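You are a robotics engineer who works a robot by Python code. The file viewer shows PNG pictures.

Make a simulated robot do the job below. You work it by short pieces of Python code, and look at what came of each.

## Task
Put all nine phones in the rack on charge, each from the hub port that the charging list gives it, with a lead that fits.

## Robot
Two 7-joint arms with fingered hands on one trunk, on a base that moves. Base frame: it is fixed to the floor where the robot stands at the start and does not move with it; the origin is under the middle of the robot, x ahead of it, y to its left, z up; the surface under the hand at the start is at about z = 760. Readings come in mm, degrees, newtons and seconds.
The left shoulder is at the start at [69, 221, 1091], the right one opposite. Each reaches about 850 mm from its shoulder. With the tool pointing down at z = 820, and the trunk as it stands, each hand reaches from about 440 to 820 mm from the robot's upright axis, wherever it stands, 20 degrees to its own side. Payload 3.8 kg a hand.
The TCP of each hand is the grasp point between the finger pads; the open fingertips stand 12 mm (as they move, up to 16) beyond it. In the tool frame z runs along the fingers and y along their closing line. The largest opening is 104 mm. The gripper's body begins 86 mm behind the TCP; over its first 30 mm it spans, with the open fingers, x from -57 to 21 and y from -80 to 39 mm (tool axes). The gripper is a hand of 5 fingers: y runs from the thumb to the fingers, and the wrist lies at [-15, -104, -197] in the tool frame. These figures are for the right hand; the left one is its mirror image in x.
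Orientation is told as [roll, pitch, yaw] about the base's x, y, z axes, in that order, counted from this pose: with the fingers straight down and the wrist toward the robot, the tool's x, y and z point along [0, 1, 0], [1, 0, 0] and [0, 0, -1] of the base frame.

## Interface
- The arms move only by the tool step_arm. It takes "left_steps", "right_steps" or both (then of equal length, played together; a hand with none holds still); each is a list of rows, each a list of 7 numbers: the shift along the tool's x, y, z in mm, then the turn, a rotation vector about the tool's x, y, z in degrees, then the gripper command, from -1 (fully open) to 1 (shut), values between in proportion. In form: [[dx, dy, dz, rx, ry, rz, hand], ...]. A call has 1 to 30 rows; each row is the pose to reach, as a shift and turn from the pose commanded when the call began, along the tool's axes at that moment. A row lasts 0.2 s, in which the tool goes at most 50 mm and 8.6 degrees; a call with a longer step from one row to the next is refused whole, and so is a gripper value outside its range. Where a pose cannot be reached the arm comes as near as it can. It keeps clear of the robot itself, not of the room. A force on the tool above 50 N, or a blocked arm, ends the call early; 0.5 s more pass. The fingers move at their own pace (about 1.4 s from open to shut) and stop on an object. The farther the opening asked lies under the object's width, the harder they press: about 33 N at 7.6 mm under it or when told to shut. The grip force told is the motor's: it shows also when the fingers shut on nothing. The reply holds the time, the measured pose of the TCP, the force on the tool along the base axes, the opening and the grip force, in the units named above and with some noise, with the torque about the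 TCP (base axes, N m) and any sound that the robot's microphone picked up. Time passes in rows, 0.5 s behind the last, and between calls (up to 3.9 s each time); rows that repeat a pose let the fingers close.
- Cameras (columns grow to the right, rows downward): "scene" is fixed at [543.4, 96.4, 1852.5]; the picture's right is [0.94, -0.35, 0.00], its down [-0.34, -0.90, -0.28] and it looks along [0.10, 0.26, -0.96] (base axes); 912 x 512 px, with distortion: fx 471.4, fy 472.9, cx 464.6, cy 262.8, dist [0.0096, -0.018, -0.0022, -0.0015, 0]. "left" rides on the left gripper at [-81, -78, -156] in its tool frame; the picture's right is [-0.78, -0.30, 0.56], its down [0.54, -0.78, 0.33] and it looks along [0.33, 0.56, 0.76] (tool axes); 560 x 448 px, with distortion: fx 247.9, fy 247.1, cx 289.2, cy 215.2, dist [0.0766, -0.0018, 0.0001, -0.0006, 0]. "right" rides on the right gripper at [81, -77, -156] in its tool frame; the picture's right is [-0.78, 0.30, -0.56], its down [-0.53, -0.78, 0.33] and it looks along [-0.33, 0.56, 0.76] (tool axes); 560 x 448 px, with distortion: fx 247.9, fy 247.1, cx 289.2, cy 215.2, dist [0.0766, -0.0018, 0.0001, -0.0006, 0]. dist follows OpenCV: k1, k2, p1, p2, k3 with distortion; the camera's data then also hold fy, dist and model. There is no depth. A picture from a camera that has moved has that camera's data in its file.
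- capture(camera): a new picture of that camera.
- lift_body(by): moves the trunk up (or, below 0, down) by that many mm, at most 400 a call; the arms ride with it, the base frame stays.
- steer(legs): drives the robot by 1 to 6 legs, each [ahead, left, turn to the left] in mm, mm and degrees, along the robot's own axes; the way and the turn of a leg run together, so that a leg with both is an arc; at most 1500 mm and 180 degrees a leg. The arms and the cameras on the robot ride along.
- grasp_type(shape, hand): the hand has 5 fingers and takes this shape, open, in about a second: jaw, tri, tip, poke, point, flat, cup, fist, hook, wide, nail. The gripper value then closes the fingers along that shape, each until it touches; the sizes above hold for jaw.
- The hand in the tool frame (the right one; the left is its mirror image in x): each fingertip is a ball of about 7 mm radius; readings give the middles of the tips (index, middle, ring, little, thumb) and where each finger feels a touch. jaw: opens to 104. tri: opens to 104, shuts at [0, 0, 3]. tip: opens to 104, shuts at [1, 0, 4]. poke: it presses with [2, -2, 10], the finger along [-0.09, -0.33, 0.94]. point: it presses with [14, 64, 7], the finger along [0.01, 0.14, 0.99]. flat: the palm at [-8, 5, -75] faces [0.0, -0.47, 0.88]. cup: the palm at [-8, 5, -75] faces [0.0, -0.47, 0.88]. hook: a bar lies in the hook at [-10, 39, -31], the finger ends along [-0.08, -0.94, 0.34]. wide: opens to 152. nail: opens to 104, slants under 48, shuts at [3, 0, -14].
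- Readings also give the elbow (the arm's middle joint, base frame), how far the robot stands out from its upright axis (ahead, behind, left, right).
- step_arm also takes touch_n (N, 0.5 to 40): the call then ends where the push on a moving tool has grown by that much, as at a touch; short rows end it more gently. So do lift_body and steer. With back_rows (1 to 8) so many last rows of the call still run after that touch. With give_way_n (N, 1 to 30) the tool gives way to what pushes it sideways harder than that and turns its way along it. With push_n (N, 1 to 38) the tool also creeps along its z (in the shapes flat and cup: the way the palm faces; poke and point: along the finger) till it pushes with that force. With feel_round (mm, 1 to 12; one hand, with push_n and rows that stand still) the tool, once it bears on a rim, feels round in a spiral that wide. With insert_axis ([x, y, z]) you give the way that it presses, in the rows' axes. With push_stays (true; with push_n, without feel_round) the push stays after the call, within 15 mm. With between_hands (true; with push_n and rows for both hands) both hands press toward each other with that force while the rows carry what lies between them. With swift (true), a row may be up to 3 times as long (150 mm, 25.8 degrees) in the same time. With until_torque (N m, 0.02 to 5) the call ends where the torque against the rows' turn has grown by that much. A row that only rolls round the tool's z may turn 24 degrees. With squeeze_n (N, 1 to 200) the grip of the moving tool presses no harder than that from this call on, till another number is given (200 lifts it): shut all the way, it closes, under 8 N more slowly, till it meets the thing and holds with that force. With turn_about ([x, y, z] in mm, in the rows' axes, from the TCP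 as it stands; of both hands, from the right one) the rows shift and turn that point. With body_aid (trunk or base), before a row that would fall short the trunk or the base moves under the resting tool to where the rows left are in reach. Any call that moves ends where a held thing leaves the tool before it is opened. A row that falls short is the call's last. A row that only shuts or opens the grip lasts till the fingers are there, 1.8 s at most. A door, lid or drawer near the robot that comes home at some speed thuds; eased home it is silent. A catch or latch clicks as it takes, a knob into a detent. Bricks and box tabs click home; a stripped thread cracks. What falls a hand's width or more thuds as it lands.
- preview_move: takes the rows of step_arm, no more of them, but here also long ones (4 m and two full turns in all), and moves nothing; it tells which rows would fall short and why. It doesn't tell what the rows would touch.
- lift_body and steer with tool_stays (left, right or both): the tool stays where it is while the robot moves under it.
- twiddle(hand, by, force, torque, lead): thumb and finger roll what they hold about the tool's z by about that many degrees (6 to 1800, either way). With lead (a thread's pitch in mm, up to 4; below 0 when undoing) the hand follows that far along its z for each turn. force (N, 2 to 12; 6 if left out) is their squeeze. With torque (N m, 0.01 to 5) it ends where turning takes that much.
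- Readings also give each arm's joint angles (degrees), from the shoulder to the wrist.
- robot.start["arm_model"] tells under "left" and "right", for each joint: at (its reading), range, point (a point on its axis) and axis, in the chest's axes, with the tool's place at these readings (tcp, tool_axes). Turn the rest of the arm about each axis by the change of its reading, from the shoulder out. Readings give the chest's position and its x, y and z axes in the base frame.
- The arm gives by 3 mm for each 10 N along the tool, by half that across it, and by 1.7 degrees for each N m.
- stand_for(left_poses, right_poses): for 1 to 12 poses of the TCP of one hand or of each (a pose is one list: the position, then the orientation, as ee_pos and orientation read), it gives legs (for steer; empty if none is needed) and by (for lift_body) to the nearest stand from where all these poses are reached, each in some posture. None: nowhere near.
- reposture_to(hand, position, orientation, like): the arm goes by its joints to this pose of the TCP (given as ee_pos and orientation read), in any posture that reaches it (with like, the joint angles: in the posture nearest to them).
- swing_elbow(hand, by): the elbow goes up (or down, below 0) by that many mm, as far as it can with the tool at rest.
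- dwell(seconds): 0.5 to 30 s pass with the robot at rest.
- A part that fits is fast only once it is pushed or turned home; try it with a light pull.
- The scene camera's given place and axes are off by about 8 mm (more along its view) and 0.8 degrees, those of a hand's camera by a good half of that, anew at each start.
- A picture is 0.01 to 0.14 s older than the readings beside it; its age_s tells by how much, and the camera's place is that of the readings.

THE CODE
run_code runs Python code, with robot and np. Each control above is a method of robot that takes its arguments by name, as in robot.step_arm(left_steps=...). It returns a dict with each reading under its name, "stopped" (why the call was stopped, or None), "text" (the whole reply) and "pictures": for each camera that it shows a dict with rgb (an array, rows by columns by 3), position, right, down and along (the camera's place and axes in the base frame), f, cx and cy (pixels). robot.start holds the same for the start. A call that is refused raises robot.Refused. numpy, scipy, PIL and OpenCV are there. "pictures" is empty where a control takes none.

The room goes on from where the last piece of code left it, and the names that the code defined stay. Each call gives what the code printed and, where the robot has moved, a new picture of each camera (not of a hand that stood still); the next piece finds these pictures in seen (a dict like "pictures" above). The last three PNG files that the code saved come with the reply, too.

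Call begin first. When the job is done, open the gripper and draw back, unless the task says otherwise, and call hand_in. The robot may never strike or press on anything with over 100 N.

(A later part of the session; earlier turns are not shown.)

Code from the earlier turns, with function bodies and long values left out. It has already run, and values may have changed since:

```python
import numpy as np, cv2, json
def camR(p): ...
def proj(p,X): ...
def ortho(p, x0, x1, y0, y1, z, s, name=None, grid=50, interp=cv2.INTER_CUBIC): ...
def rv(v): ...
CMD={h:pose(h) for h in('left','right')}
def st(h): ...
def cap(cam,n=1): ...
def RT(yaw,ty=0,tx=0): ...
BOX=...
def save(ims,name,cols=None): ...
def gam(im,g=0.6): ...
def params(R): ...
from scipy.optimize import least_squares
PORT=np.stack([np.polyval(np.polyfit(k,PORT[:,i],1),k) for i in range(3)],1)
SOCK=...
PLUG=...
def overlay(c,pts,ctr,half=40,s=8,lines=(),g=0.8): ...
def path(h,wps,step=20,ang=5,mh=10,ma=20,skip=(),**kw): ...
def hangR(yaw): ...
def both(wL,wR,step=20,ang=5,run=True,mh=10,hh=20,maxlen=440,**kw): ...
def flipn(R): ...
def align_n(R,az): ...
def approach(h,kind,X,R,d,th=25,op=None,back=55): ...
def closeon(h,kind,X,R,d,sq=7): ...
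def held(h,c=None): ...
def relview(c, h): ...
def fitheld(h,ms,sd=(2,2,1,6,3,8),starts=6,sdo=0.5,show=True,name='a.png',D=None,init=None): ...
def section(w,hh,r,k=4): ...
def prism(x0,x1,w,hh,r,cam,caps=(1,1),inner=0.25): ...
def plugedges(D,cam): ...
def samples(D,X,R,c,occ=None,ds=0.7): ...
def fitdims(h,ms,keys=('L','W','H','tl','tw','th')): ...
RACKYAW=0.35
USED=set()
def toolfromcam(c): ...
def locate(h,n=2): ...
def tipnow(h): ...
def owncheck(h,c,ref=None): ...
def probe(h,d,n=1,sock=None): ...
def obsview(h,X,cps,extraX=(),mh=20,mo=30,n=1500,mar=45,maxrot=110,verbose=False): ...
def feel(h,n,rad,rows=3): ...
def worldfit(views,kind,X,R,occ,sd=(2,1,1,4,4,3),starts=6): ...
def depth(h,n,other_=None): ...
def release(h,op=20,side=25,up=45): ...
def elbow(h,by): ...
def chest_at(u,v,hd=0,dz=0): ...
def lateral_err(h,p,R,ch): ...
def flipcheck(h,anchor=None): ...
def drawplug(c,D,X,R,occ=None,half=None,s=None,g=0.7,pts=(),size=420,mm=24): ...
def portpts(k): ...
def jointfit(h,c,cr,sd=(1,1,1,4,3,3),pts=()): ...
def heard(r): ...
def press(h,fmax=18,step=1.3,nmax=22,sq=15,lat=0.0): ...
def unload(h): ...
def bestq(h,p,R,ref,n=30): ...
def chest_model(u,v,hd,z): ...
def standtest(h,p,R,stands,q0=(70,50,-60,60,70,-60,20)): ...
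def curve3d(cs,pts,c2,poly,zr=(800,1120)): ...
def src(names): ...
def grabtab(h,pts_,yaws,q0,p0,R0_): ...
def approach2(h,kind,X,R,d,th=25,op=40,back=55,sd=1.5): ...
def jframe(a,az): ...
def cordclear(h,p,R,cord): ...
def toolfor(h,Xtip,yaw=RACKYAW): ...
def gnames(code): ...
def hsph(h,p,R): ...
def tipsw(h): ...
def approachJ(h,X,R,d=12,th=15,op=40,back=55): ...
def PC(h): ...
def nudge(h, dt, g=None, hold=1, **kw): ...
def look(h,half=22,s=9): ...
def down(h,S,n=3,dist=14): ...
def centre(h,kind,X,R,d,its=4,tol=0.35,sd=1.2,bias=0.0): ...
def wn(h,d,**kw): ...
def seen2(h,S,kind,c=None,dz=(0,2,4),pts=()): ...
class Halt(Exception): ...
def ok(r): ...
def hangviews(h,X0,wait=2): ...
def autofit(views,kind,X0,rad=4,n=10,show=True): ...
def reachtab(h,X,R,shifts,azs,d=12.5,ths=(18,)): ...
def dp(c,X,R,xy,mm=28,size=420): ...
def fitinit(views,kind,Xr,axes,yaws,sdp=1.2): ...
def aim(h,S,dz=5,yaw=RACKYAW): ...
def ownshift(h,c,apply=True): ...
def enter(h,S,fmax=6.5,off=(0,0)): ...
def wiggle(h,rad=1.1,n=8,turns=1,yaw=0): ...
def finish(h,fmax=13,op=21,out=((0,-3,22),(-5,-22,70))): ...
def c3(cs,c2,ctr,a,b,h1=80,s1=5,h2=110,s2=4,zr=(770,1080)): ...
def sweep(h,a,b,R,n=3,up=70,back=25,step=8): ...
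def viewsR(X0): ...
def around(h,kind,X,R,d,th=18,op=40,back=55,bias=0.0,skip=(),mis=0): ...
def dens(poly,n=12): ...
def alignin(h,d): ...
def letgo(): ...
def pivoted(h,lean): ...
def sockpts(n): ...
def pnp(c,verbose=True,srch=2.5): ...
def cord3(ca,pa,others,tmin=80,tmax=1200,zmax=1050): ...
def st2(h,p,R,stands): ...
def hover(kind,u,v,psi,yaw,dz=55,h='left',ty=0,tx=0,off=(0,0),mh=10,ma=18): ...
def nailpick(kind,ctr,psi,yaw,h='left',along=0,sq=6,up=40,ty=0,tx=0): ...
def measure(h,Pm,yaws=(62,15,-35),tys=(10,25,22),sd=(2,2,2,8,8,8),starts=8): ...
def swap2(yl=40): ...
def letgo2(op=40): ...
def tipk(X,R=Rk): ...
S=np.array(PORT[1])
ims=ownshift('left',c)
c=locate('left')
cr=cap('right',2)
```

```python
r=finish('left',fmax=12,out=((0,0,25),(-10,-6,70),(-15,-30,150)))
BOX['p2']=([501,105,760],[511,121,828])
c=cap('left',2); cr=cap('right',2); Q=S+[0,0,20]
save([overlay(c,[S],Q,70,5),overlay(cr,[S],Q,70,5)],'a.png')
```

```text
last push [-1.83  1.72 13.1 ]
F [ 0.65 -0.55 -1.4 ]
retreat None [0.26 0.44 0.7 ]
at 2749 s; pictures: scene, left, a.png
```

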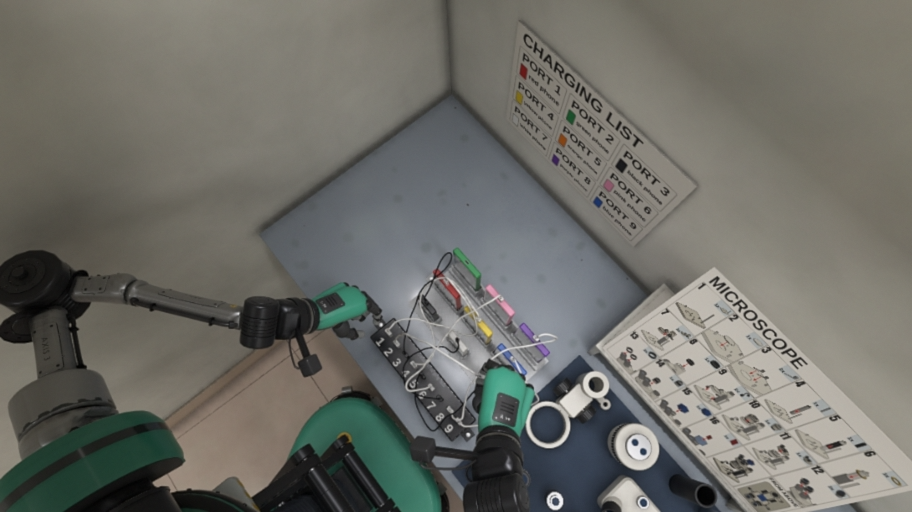

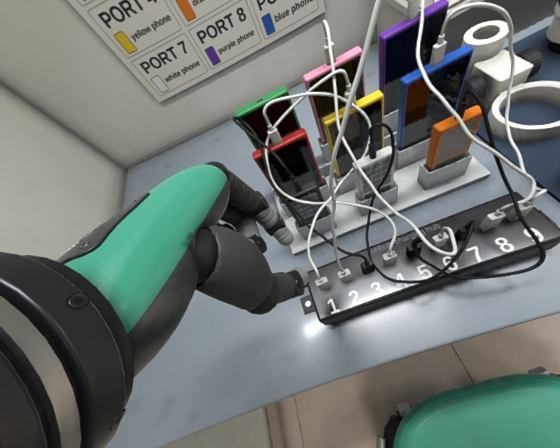

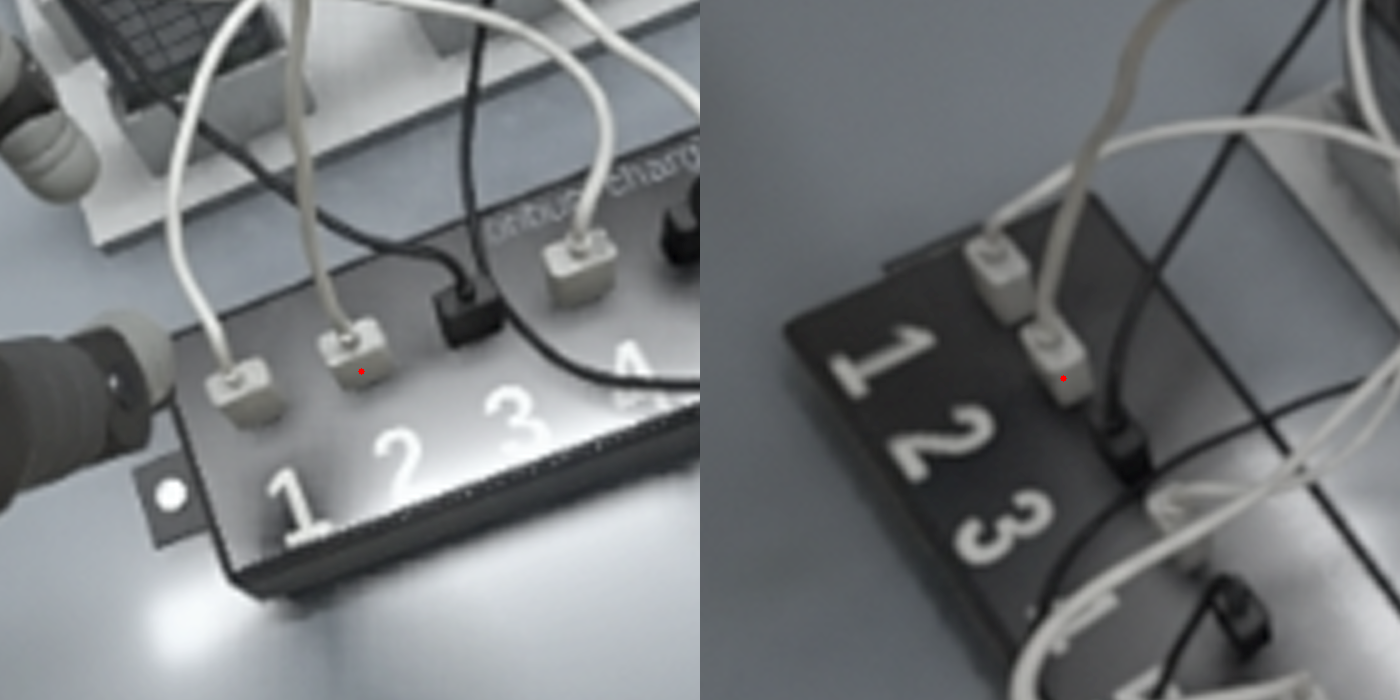

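```python
Pm=np.array([625,50,1110.])
ok(path('left',[(np.array([520,230,1060.]),RT(-5,-12,-10)),(np.array([620,230,1100.]),RT(-15,-5,-40)),(Pm+[61,110,-25],RT(-20,0,-60))],step=20,ang=6))
ok(both([CMD['left']],[(Pm,RT(55,12))],step=15,ang=6,hh=12,maxlen=999))
st('left');st('right')
r=measure('right',Pm)
```

```text
left p [ 686.02  161.29 1085.1 ] F [-0.42  0.89 -1.2 ] gap 21.7 gf 0.1 tips [-0.1, 17.4, 4.3] [0.1, -19.6, 2.9] q [29, 65, -35, 114, -41, -17, 106] elb [ 199.  424. 1097.]
right p [ 625.28   50.69 1110.8 ] F [-0.11 -0.6  -0.3 ] gap 3.3 gf 7.2 tips [2.3, 8.7, 5.0] [0.1, -8.0, 2.5] q [98, 15, -80, 72, 99, -64, 5] elb [ 413. -325. 1234.]
fits [(-1166, [-5.3, -0.6, 20.0]), (-1162, [-5.4, -0.6, 20.0]), (-1161, [-5.3, -0.7, 20.1])] delta [-0.89  0.81  0.29 -3.13  3.28 -2.49] offs [ 0.08  0.09 -0.5   0.18  0.02  0.3  -0.43  0.08  0.32]
tip [-5.33 -0.58 19.99] axis [-0.36 -0.06  0.93] n [0.03 1.   0.07] pinch [-11.18  -0.55   0.12]
at 2763 s; pictures: scene, right, left, a.png
```

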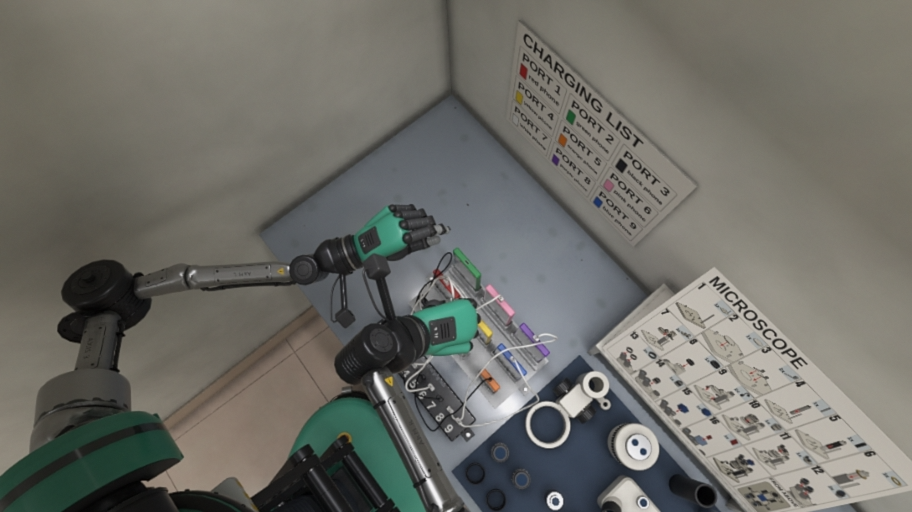

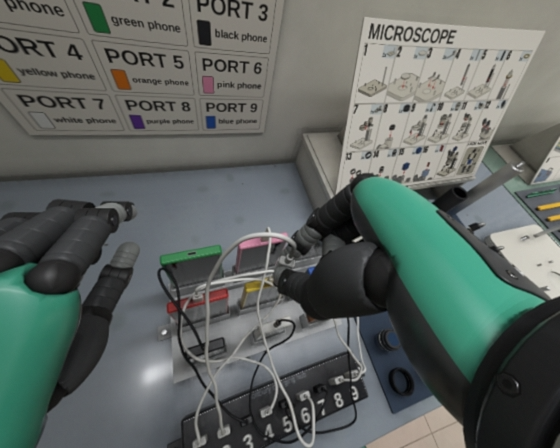

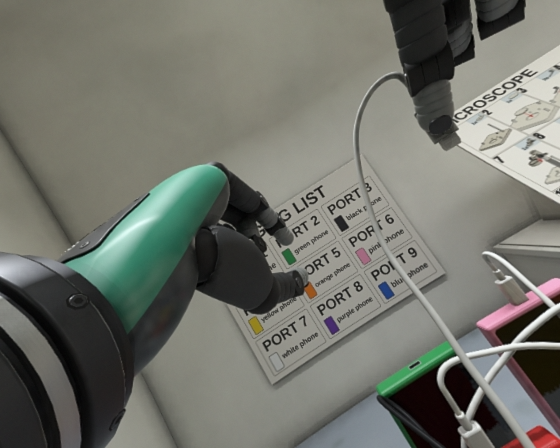

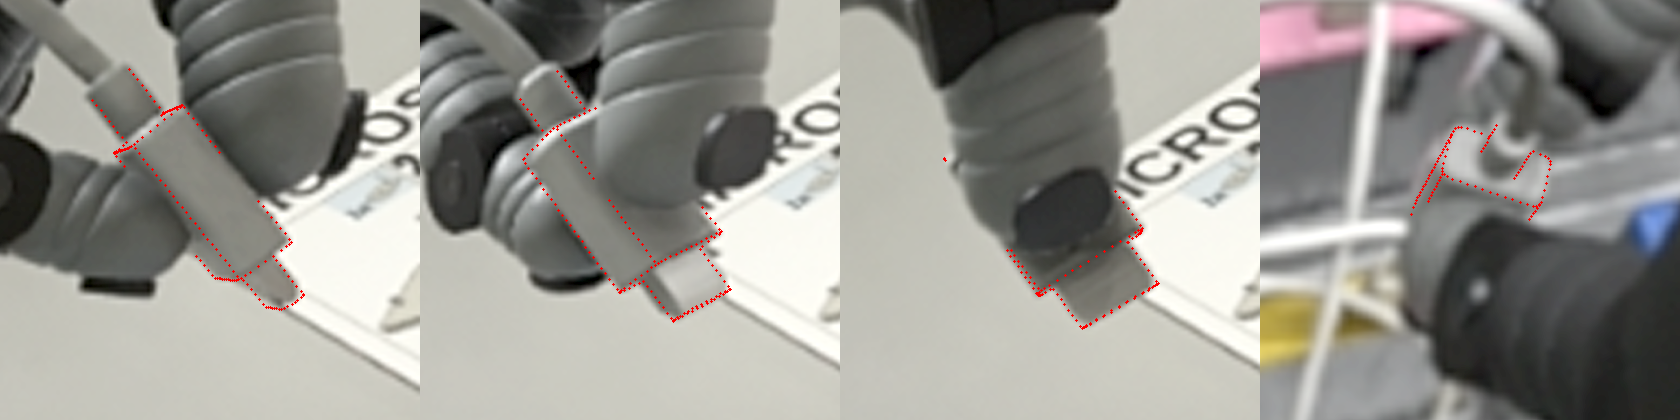

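```python
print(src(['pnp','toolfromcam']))
S=np.array(SOCK['green'])
p,R=toolfor('right',S+[0,0,90]); print(p,params(R))
ok(both([(np.array([690,260,1080.]),RT(-22,0,-55)),(np.array([745,300,1010.]),RT(-25,0,-50))],[(np.array([640,60,1105.]),RT(-20,22)),(p,R)],step=15,ang=6,maxlen=999))
st('left');st('right')
c=cap('right',3); cl=cap('left',2); Q=S
save([overlay(c,[S],Q,70,5),overlay(cl,[S],Q,70,5)],'a.png')
```

```text
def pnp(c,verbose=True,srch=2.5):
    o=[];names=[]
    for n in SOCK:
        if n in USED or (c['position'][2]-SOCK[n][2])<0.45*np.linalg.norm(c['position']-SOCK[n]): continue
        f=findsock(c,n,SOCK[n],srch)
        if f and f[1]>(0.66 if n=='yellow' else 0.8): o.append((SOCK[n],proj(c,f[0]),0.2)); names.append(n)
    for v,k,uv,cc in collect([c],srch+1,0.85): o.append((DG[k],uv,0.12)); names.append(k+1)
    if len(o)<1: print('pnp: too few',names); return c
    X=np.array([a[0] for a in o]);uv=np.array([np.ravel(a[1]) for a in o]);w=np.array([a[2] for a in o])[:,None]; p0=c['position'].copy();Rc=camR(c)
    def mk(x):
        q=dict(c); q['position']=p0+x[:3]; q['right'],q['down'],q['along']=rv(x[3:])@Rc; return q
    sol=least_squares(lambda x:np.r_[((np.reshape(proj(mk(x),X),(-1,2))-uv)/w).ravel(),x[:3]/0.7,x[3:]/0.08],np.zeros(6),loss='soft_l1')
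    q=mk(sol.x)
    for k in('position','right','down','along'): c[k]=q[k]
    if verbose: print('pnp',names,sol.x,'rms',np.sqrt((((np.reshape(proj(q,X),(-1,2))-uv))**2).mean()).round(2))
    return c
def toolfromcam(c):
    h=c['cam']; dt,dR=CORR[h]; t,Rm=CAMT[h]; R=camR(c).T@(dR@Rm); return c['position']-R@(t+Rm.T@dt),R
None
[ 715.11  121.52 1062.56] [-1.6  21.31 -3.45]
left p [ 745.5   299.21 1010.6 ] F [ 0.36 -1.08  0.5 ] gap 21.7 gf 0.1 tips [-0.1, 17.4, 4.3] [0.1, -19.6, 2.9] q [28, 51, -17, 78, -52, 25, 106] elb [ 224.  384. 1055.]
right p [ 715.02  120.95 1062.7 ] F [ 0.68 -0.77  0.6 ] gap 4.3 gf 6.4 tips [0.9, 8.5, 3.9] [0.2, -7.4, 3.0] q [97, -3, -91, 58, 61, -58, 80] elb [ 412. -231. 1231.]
at 2767 s; pictures: scene, right, left, a.png
```

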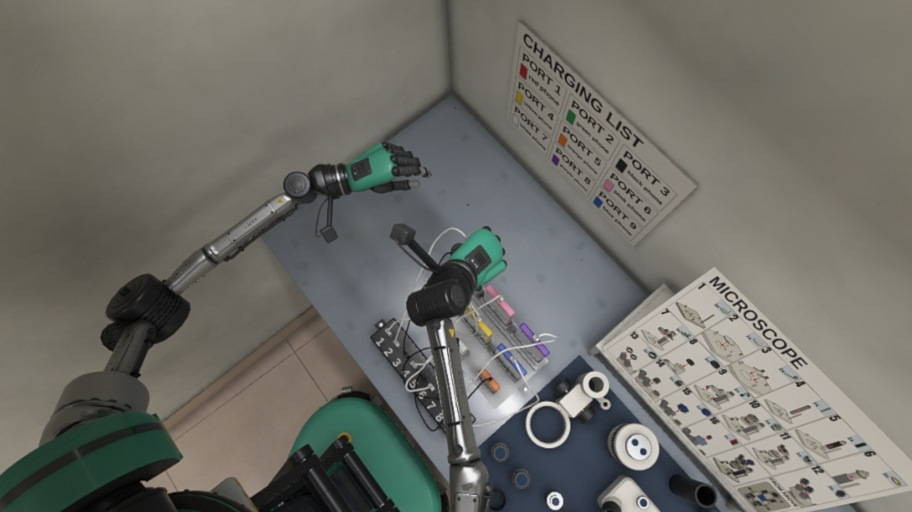

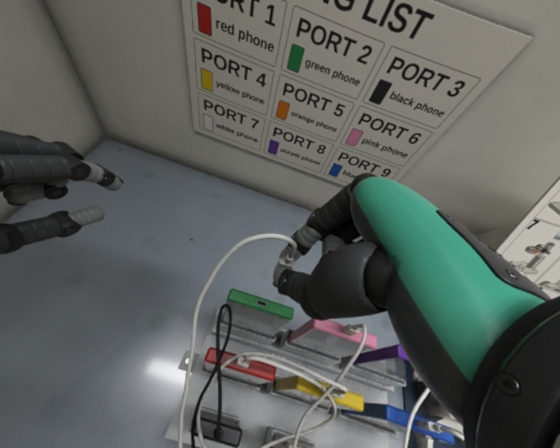

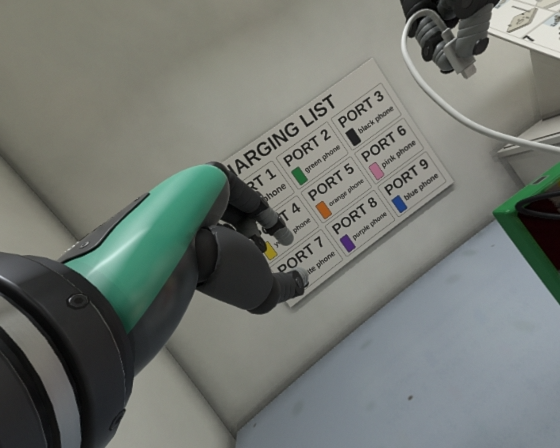

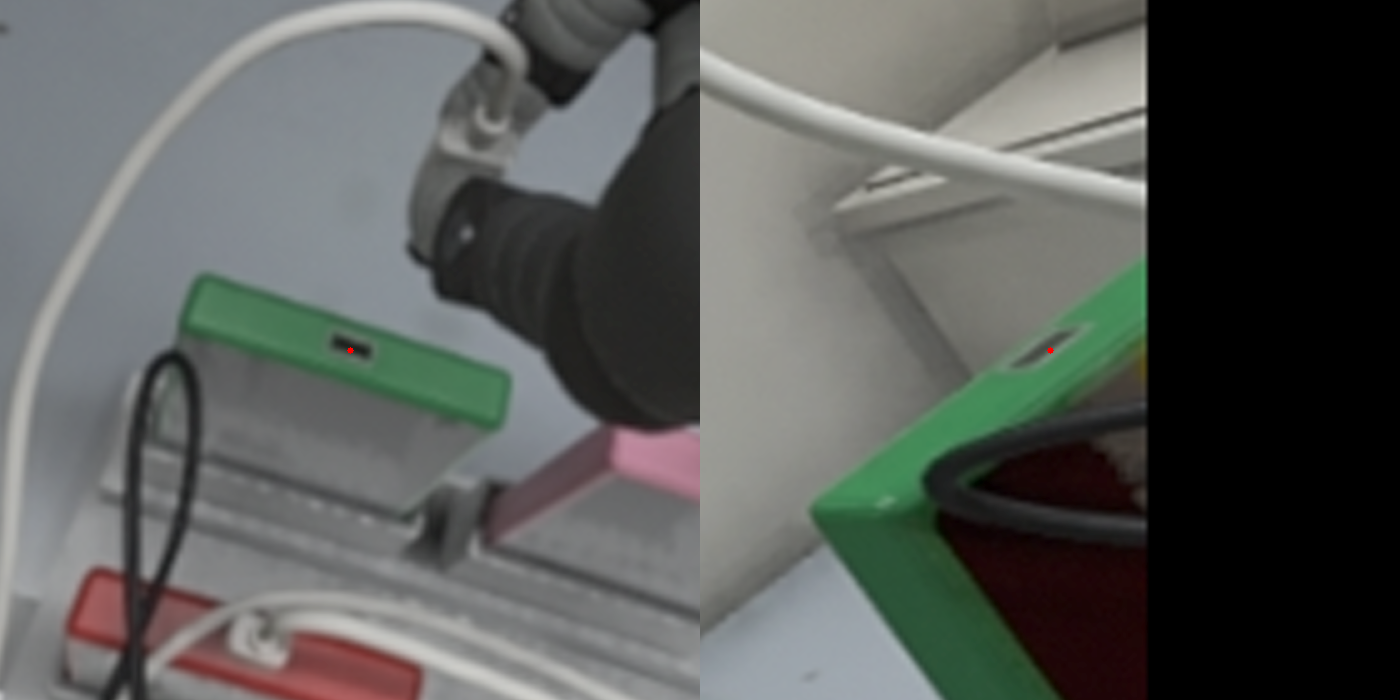

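```python
p,R=toolfor('right',S+[0,0,45])
ok(both([(np.array([740,265,1000.]),RT(-38,0,-50))],[(p,R)],step=10,ang=5,maxlen=999))
c0=locate('right',4); print(tipnow('right')-S); cl0=cap('left',3); print(cl0['position'],c0['position'])
def gmask(c,s=10):
    im=ortho(c,700,732,85,170,S[2],s).astype(float); return im,(im[...,1]-0.5*(im[...,0]+im[...,2]))/(im.sum(-1)+30)
im0,g0=gmask(c0)
save([im0.astype(np.uint8),overlay(cl0,[S,tipnow('right')],S+[0,0,20],60,5)],'a.png'); print(ownshift('right',c0) and '')
```

```text
pnp ['green'] [-0.94 -0.27 -0.19  0.04 -0.    0.  ] rms 0.03
[-1.9  -0.26 43.23]
[ 550.52  309.22 1037.96] [ 629.83  144.35 1187.51]
own view: ref [-0.    0.12  0.11  0.37  0.   -0.49] now [ 0.    0.27  0.05 -0.09  0.   -0.21]
at 2769 s; pictures: scene, right, left, a.png
```

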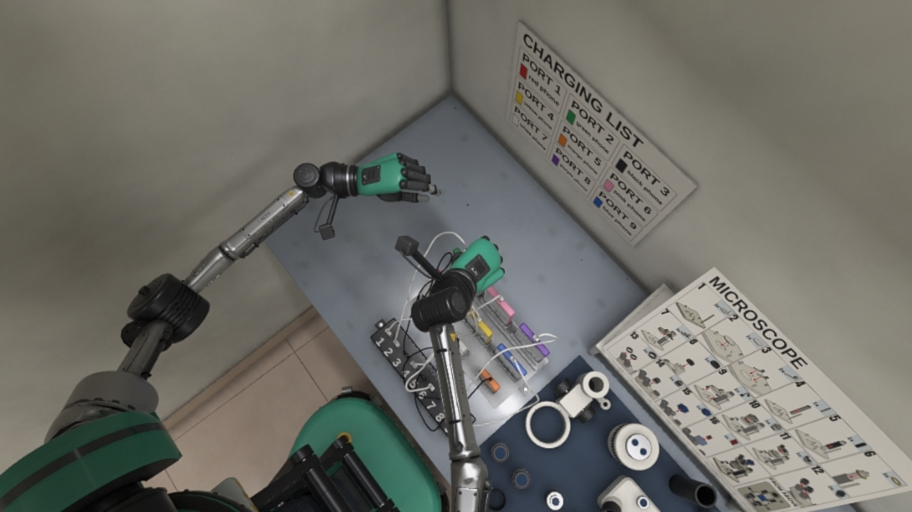

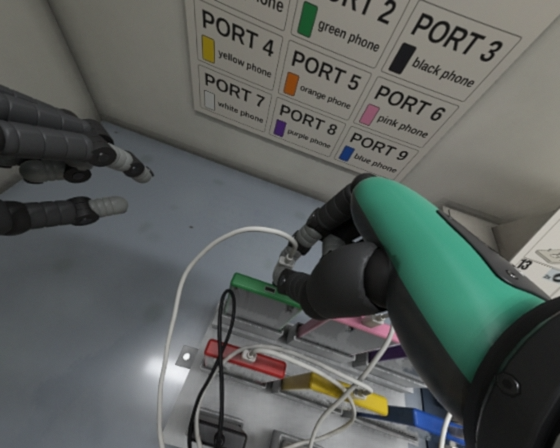

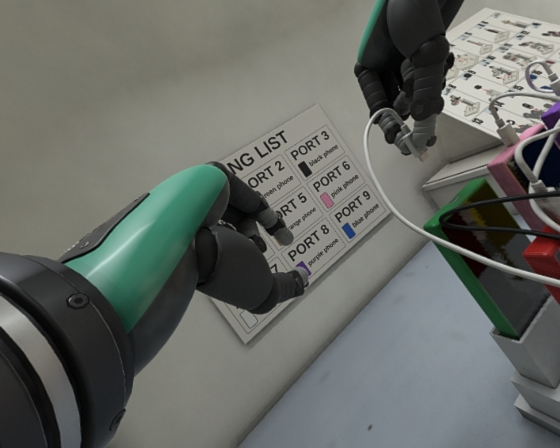

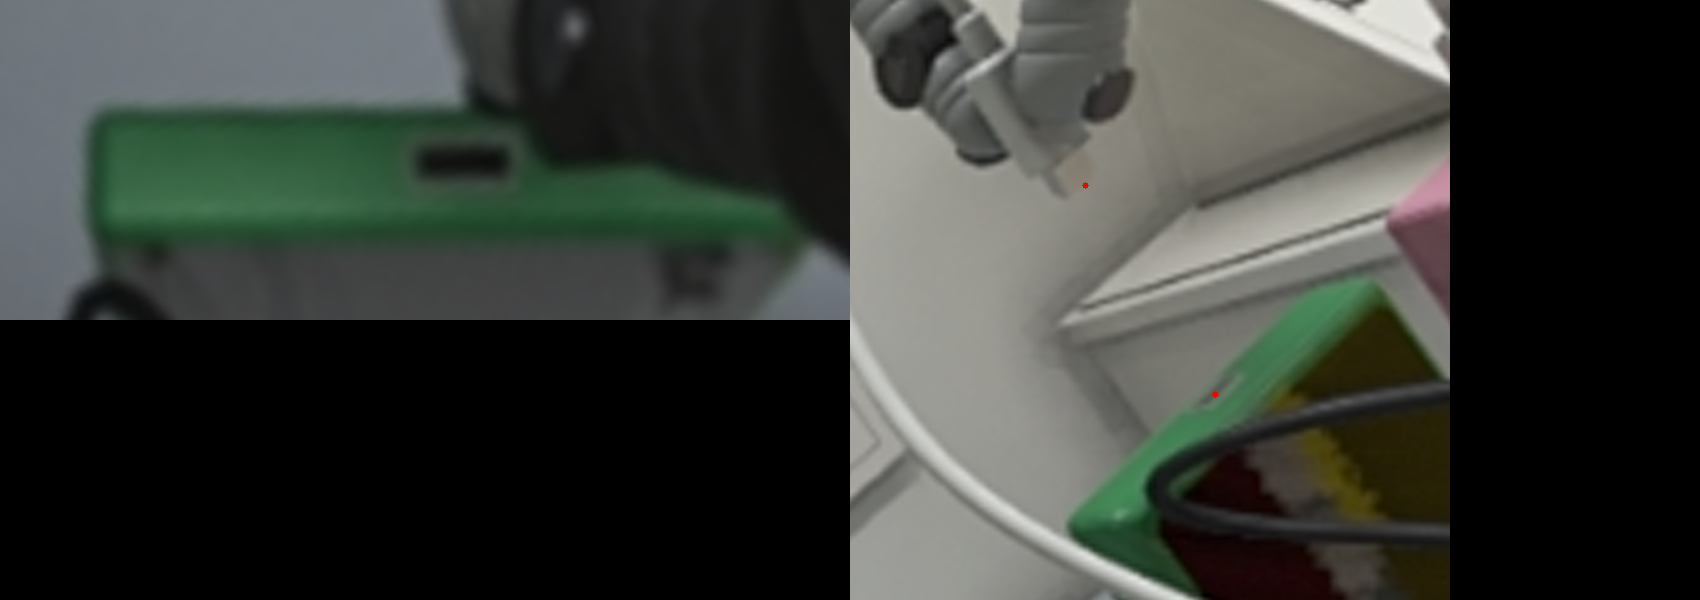

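```python
pnp_old=pnp
def greenmark(c):
    im,g=gmask(c); g=g.astype(np.float32); tpl=g0[60:270,40:300].astype(np.float32)
    res=cv2.matchTemplate(g[25:305,5:335],tpl,cv2.TM_CCOEFF_NORMED); _,mx,_,(j,i)=cv2.minMaxLoc(res)
    d=np.array([-(i+25-60)/10,-(j+5-40)/10,0]); return d,mx
def pnp(c,verbose=True,srch=2.5):
    if c['cam']!='right': return pnp_old(c,verbose,srch)
    d,mx=greenmark(c); Xl=np.array([716,155,SOCK['green'][2]]); uv=proj(c,Xl+d); p0=c['position'].copy(); Rc=camR(c)
    if mx<0.9: print('landmark poor',mx); return c
    def mk(x):
        q=dict(c); q['position']=p0+x[:3]; q['right'],q['down'],q['along']=rv(x[3:])@Rc; return q
    sol=least_squares(lambda x:np.r_[(proj(mk(x),Xl)-uv)/0.12,x[:3]/0.7,x[3:]/0.08],np.zeros(6)); q=mk(sol.x)
    for k in('position','right','down','along'): c[k]=q[k]
    print('green mark',d[:2],round(mx,3)); return c
c=locate('right',3); print(tipnow('right')-S)
ok(path('right',[toolfor('right',S+[0,0,7])],step=6,touch_n=4,mh=2))
c=aim('right',S); ims=ownshift('right',c); cl=cap('left',3)
save([overlay(c,[S,tipnow('right')],S,35,6),overlay(cl,[S,tipnow('right')],S+[0,0,8],25,8.4)]+ims,'a.png'); st('right')
```

```text
green mark [1.1 0.4] 0.999
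[-1.74 -0.3  43.12]
green mark [1.3 1. ] 0.988
tip-sock [-0.5   0.93  5.66]
own view: ref [-0.    0.2   0.04  0.42  0.   -0.68] now [ 0.    0.3   0.08  0.4  -0.    0.16]
right p [716.13 122.57 979.3 ] F [-0.12  0.26 -0.2 ] gap 4.4 gf 7.0 tips [0.9, 8.5, 3.9] [1.7, -8.4, 2.6] q [88, -4, -92, 56, 52, -52, 84] elb [ 408. -227. 1182.]
at 2772 s; pictures: scene, right, a.png
```

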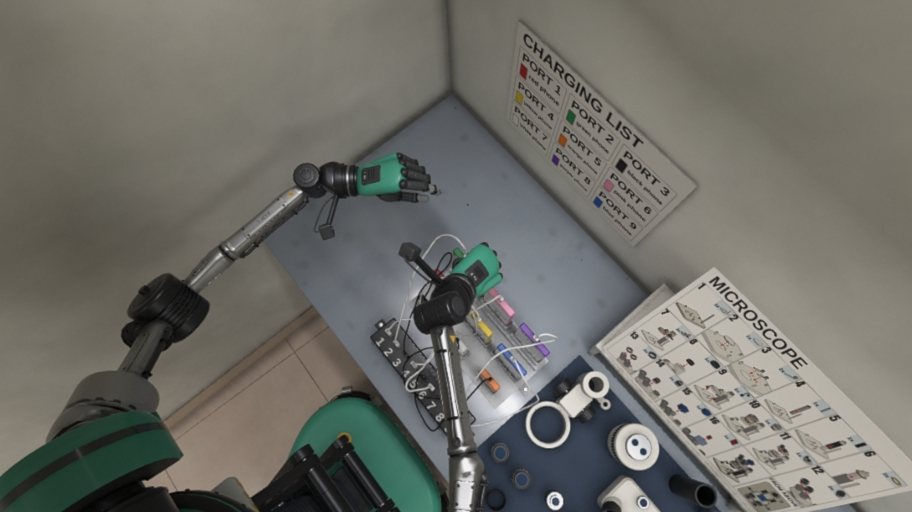

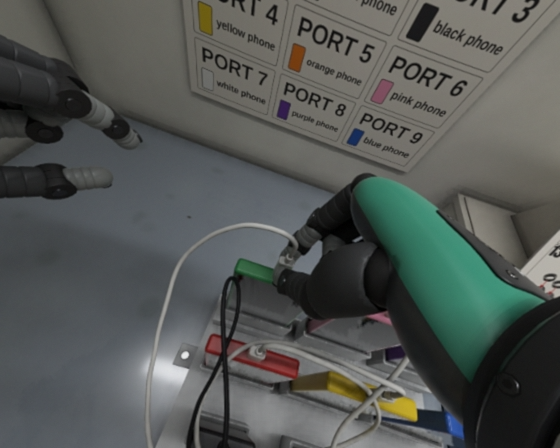

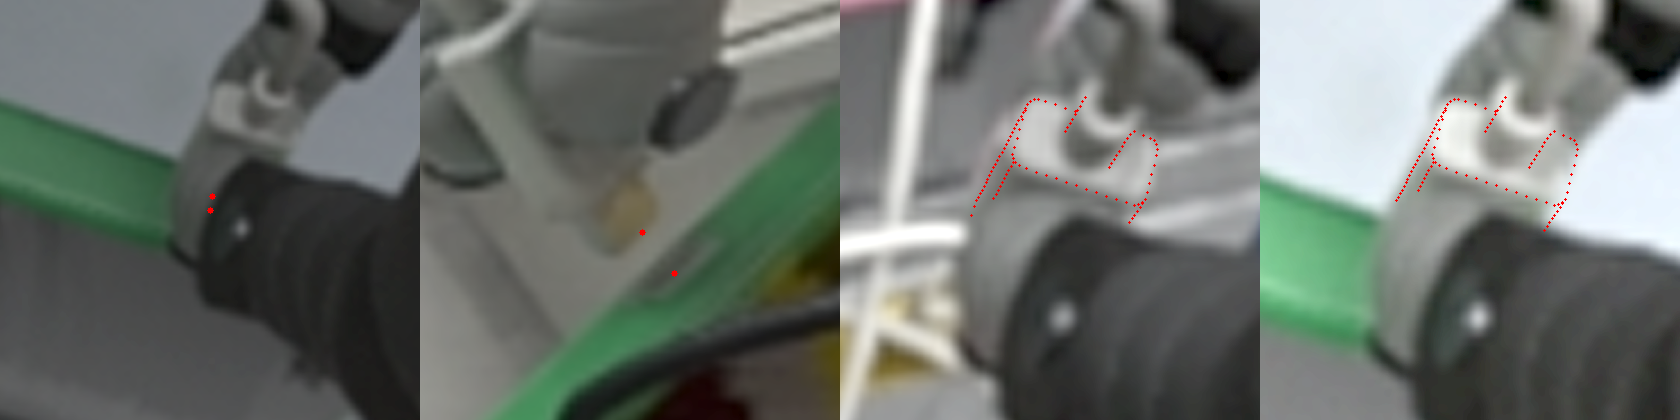

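```python
e,c=enter('right',S,fmax=5.5)
cl=cap('left',3)
save([overlay(c,[S,tipnow('right')],S,35,6),overlay(cl,[],S+[0,0,8],25,8.4)]+ownshift('right',c),'a.png')
```

```text
green mark [0.7 0.6] 0.988
at [0.6  0.4  2.02]
green mark [0.9 0.2] 0.984
[(974.0, 1.2), (973.3, 1.7), (972.8, 1.2), (971.9, 3.4), (971.7, 3.7), (970.7, 4.9), (970.5, 6.3)] F [-0.09 -1.14  6.3 ] tip-sock [-0.37 -0.61 -2.35]
own view: ref [-0.    0.16  0.12  0.81  0.   -0.49] now [-0.   -0.02  0.4   0.46  0.    0.68]
at 2777 s; pictures: scene, right, a.png
```

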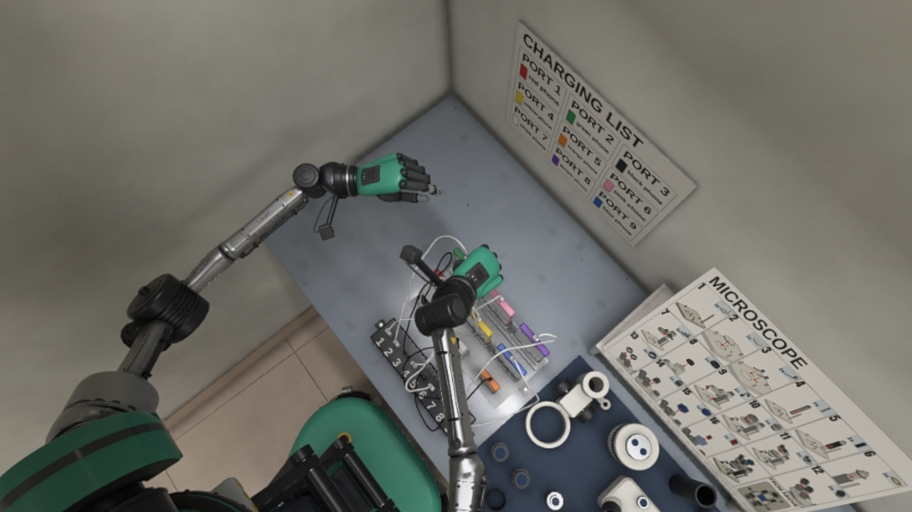

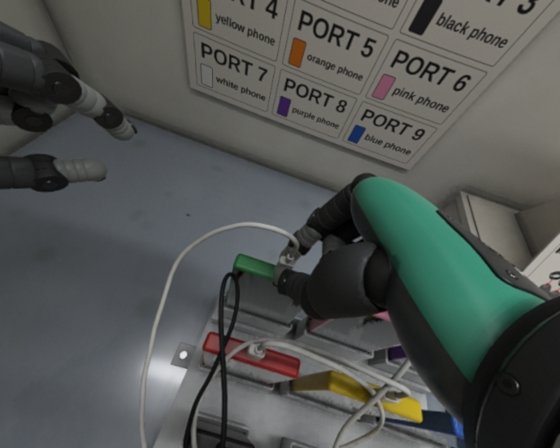

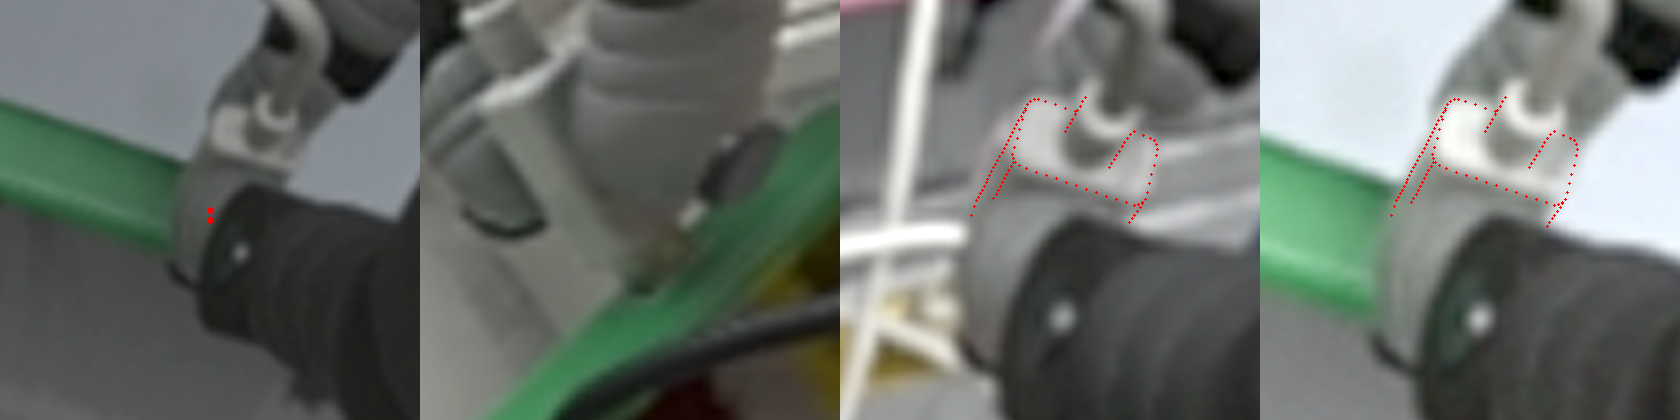

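```python
sn=press('right',fmax=14,sq=14,step=1.5,lat=0.0)
c=locate('right'); print('tip-sock',tipnow('right')-S); cl=cap('left',3)
save([overlay(c,[S],S,35,6),overlay(cl,[],S+[0,0,8],25,8.4)]+ownshift('right',c),'a.png')
```

```text
[(970.2, 7.2), (967.9, 8.3), (968.4, 9.2), (965.4, 8.1, 'heard: snap')] F [ 0.26 -1.05  8.1 ] tips [0.7, 8.1, 3.4] [-0.5, -7.0, 2.6] None
green mark [0.  0.6] 0.984
tip-sock [-0.48  0.28 -7.48]
own view: ref [-0.    0.15  0.1   0.58  0.   -0.52] now [-0.    0.38  0.72  1.12  0.   -0.04]
at 2780 s; pictures: scene, right, a.png
```

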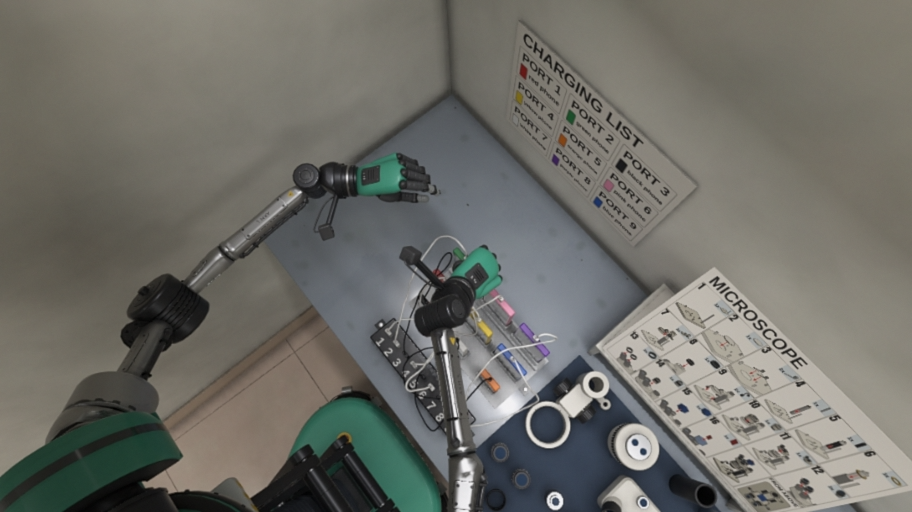

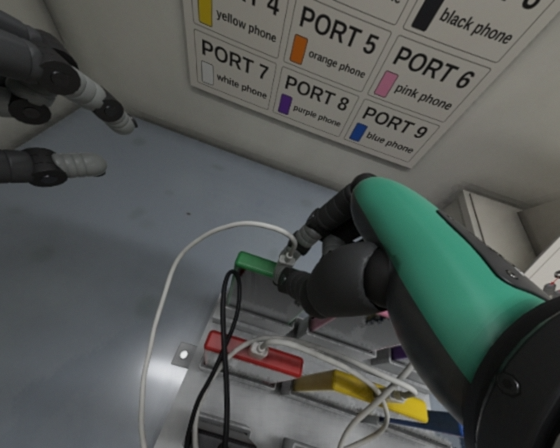

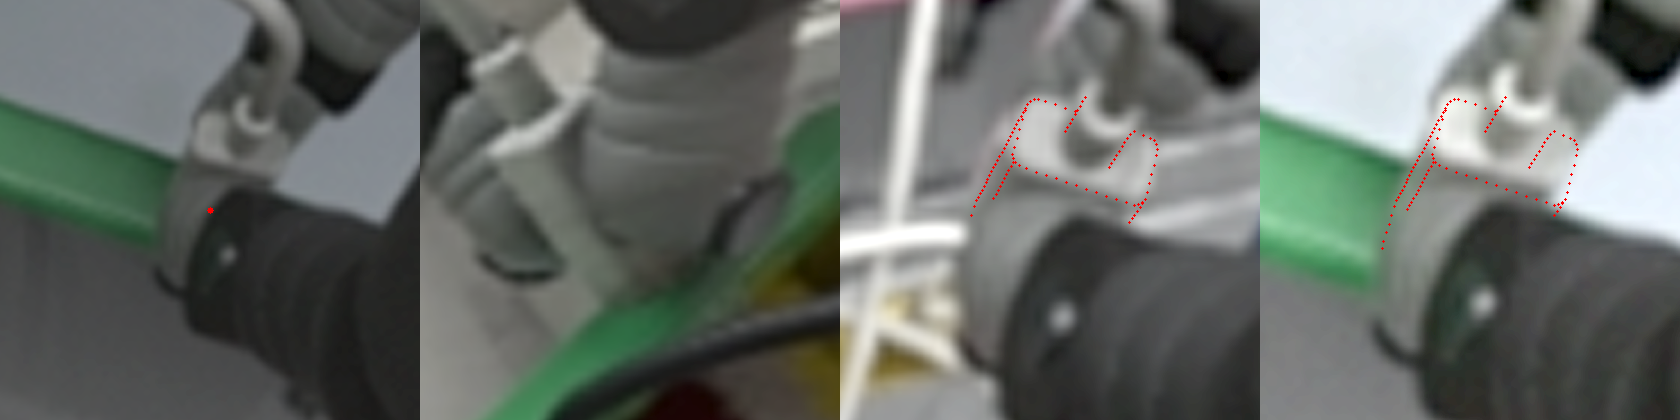

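```python
r=finish('right',fmax=10.5,op=21,out=((0,-3,25),(-3,-15,75),(-10,-40,140)))
BOX['pgreen']=([711,117,760],[721,130,981]); USED.add('green'); pnp=pnp_old
c=cap('right',2); cl=cap('left',3)
save([overlay(c,[S],S+[0,0,10],50,6),overlay(cl,[],S+[0,0,10],50,6)],'a.png')
```

```text
last push [ 0.15 -1.65 12.  ]
F [-0.08 -0.82  0.  ]
retreat None [ 0.56 -0.2   0.6 ]
at 2791 s; pictures: scene, right, a.png
```

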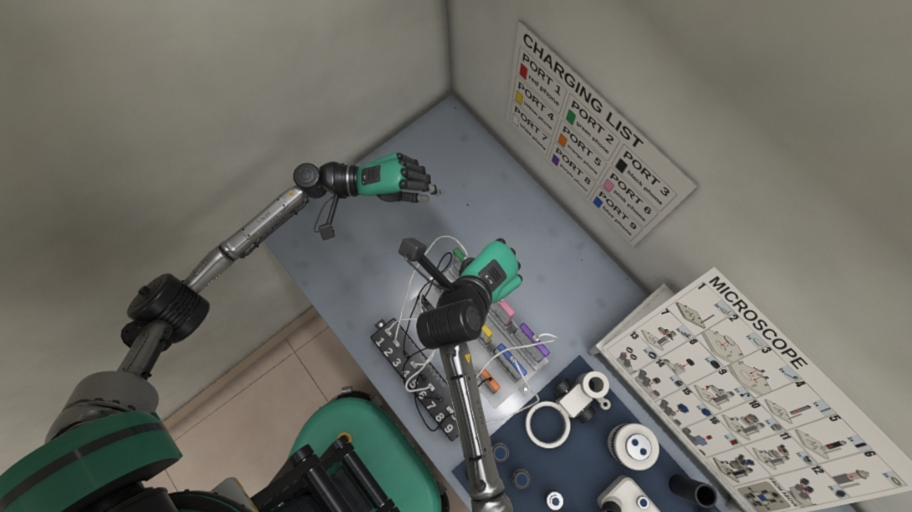

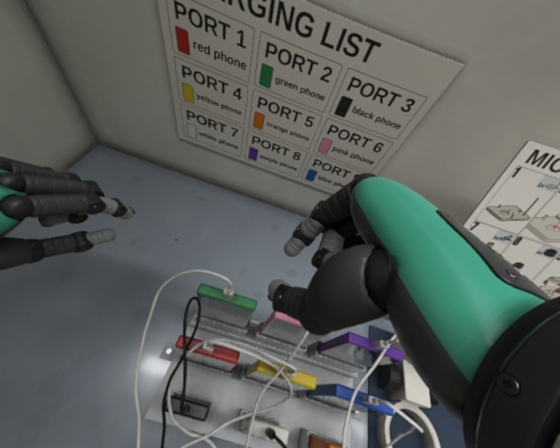

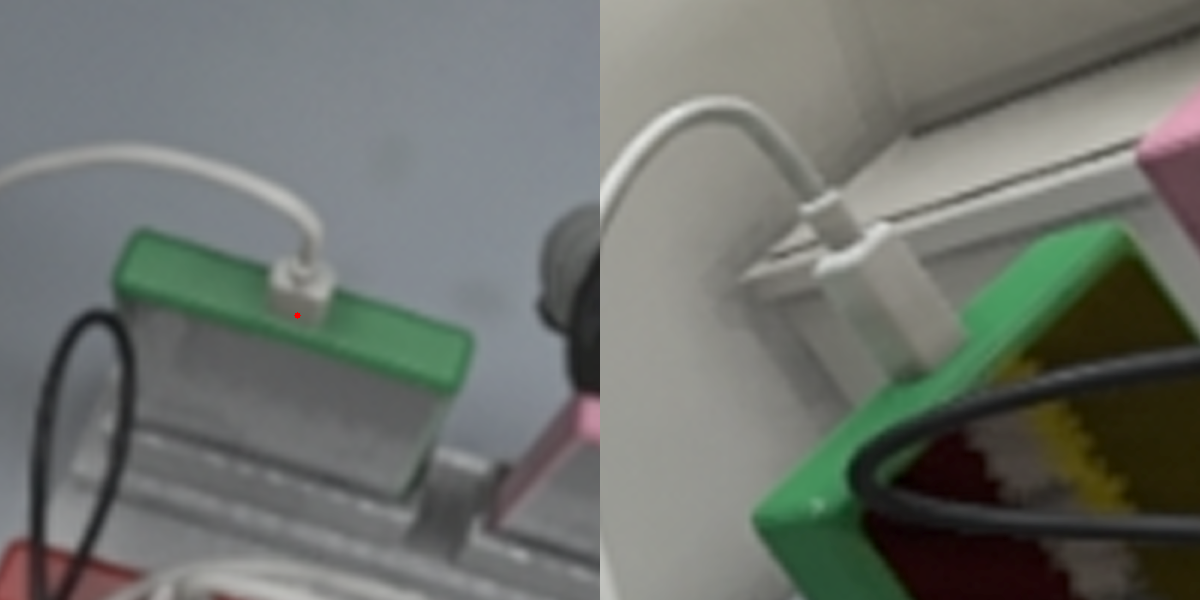

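```python
ok(path('right',[(np.array([620,-40,1150.]),RT(10,15,-10)),(np.array([560,-150,1100.]),RT(35,10,-30))],step=20,ang=6))
IV=[cap('right',3)]
ok(path('right',[(np.array([520,-70,1060.]),RT(5,10,-25))],step=20,ang=6)); IV.append(cap('right',3))
ok(path('right',[(np.array([560,-220,1150.]),RT(30,15,-10))],step=20,ang=6))
ok(path('left',[(np.array([660,330,1030.]),RT(-30,0,-35)),(np.array([570,270,980.]),RT(-35,0,-30))],step=20,ang=6)); IV.append(cap('left',3))
ok(path('left',[(np.array([550,220,1070.]),RT(-10,-5,-25)),(np.array([525,120,1060.]),RT(0,-10,-25))],step=20,ang=6)); IV.append(cap('left',3))
print([v['position'].round() for v in IV])
save([cv2.resize(gam(v['rgb'],0.8),None,fx=1.6,fy=1.6,interpolation=cv2.INTER_CUBIC) for v in IV],'a.png',cols=2)
```

```text
NOT MOVED (132.2, 'row2', 0) (34.1, 'lwall', 12) 118.5 left hand would fall short: row 2 (row 2: joint 4, 5, 7 at its end (1 is at the shoulder); short by 53.0 mm and 6.0 degrees; the last pose is in reach with the trunk moved by 50.0 mm; with body_aid the robot looks for a place from which the rows are in reach)

Traceback (most recent call last):
  File "code454", line 6, in <module>
    ok(path('left',[(np.array([550,220,1070.]),RT(-10,-5,-25)),(np.array([525,120,1060.]),RT(0,-10,-25))],step=20,ang=6)); IV.append(cap('left',3))
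    ~~^^^^^^^^^^^^^^^^^^^^^^^^^^^^^^^^^^^^^^^^^^^^^^^^^^^^^^^^^^^^^^^^^^^^^^^^^^^^^^^^^^^^^^^^^^^^^^^^^^^^^^^^^^^^^^^^^^^
  File "code204", line 3, in ok
    if r is None or (isinstance(r,dict) and r.get('stopped')): raise Halt(None if r is None else r['stopped'])
                                                               ^^^^^^^^^^^^^^^^^^^^^^^^^^^^^^^^^^^^^^^^^^^^^^^
Halt: None
at 2802 s; pictures: scene, right, left
```

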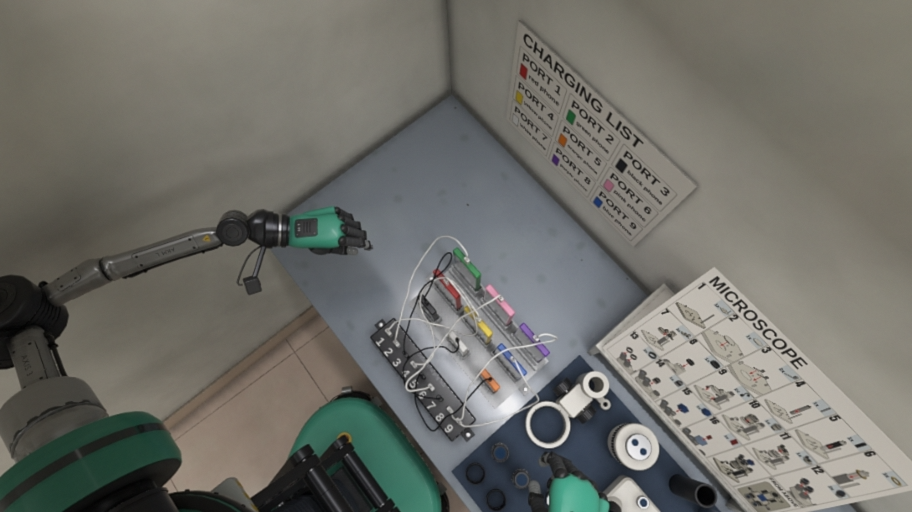

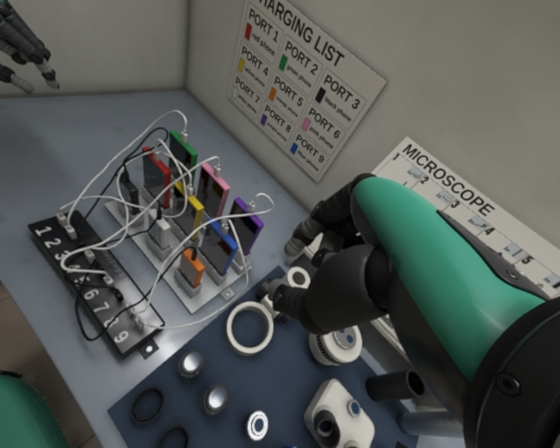

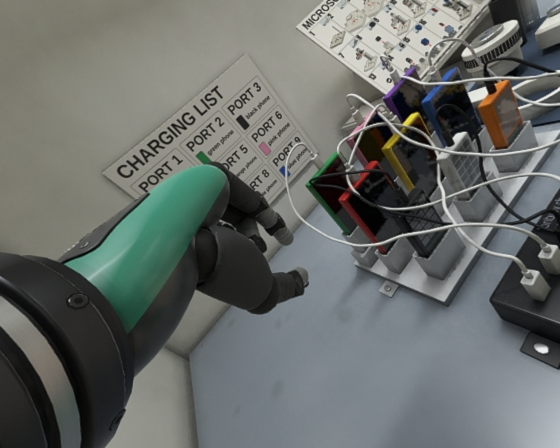

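```python
r=path('left',[(np.array([580,250,1040.]),RT(-25,-8,-20)),(np.array([570,200,1060.]),RT(-10,-15,-15))],step=20,ang=6)
if r is not None: IV.append(cap('left',3))
print([v['position'].round() for v in IV]); st('left')
Rh=hangR(RACKYAW)
hubk='AABABABAA'
rows=[]
for v in IV:
    rows+=[cv2.resize(drawplug(v,PLUG[hubk[k]],np.array(PORT[k])+[0,0,0.3],Rh,mm=24),(210,210),interpolation=cv2.INTER_AREA) if np.all(np.isfinite(proj(v,np.array(PORT[k])))) else np.zeros((210,210,3),np.uint8) for k in range(9)]
save(rows,'a.png',cols=9)
names=['red','green','black','yellow','orange','pink','white','purple','blue']; rows=[]
for v in IV:
    rows+=[cv2.resize(drawplug(v,PLUG['J' if n in('black','white','orange') else 'C'],np.array(SOCK[n])+[0,0,0.3],Rh,mm=24),(210,210),interpolation=cv2.INTER_AREA) for n in names]
save(rows,'b.png',cols=9)
save([cv2.resize(gam(v['rgb'],0.8),None,fx=1.6,fy=1.6,interpolation=cv2.INTER_CUBIC) for v in IV],'c.png',cols=2)
```

```text
[array([ 407., -181., 1212.]), array([ 379.,  -21., 1183.]), array([ 398.,  293., 1075.]), array([ 444.,  180., 1209.])]
left p [ 571.42  201.05 1059.5 ] F [-0.31  0.32 -0.3 ] gap 21.7 gf 0.0 tips [-0.1, 17.4, 4.3] [0.1, -19.6, 2.9] q [26, 2, 22, 127, -151, 104, 173] elb [255. 185. 955.]
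at 2805 s; pictures: scene, left, a.png, b.png, c.png
```

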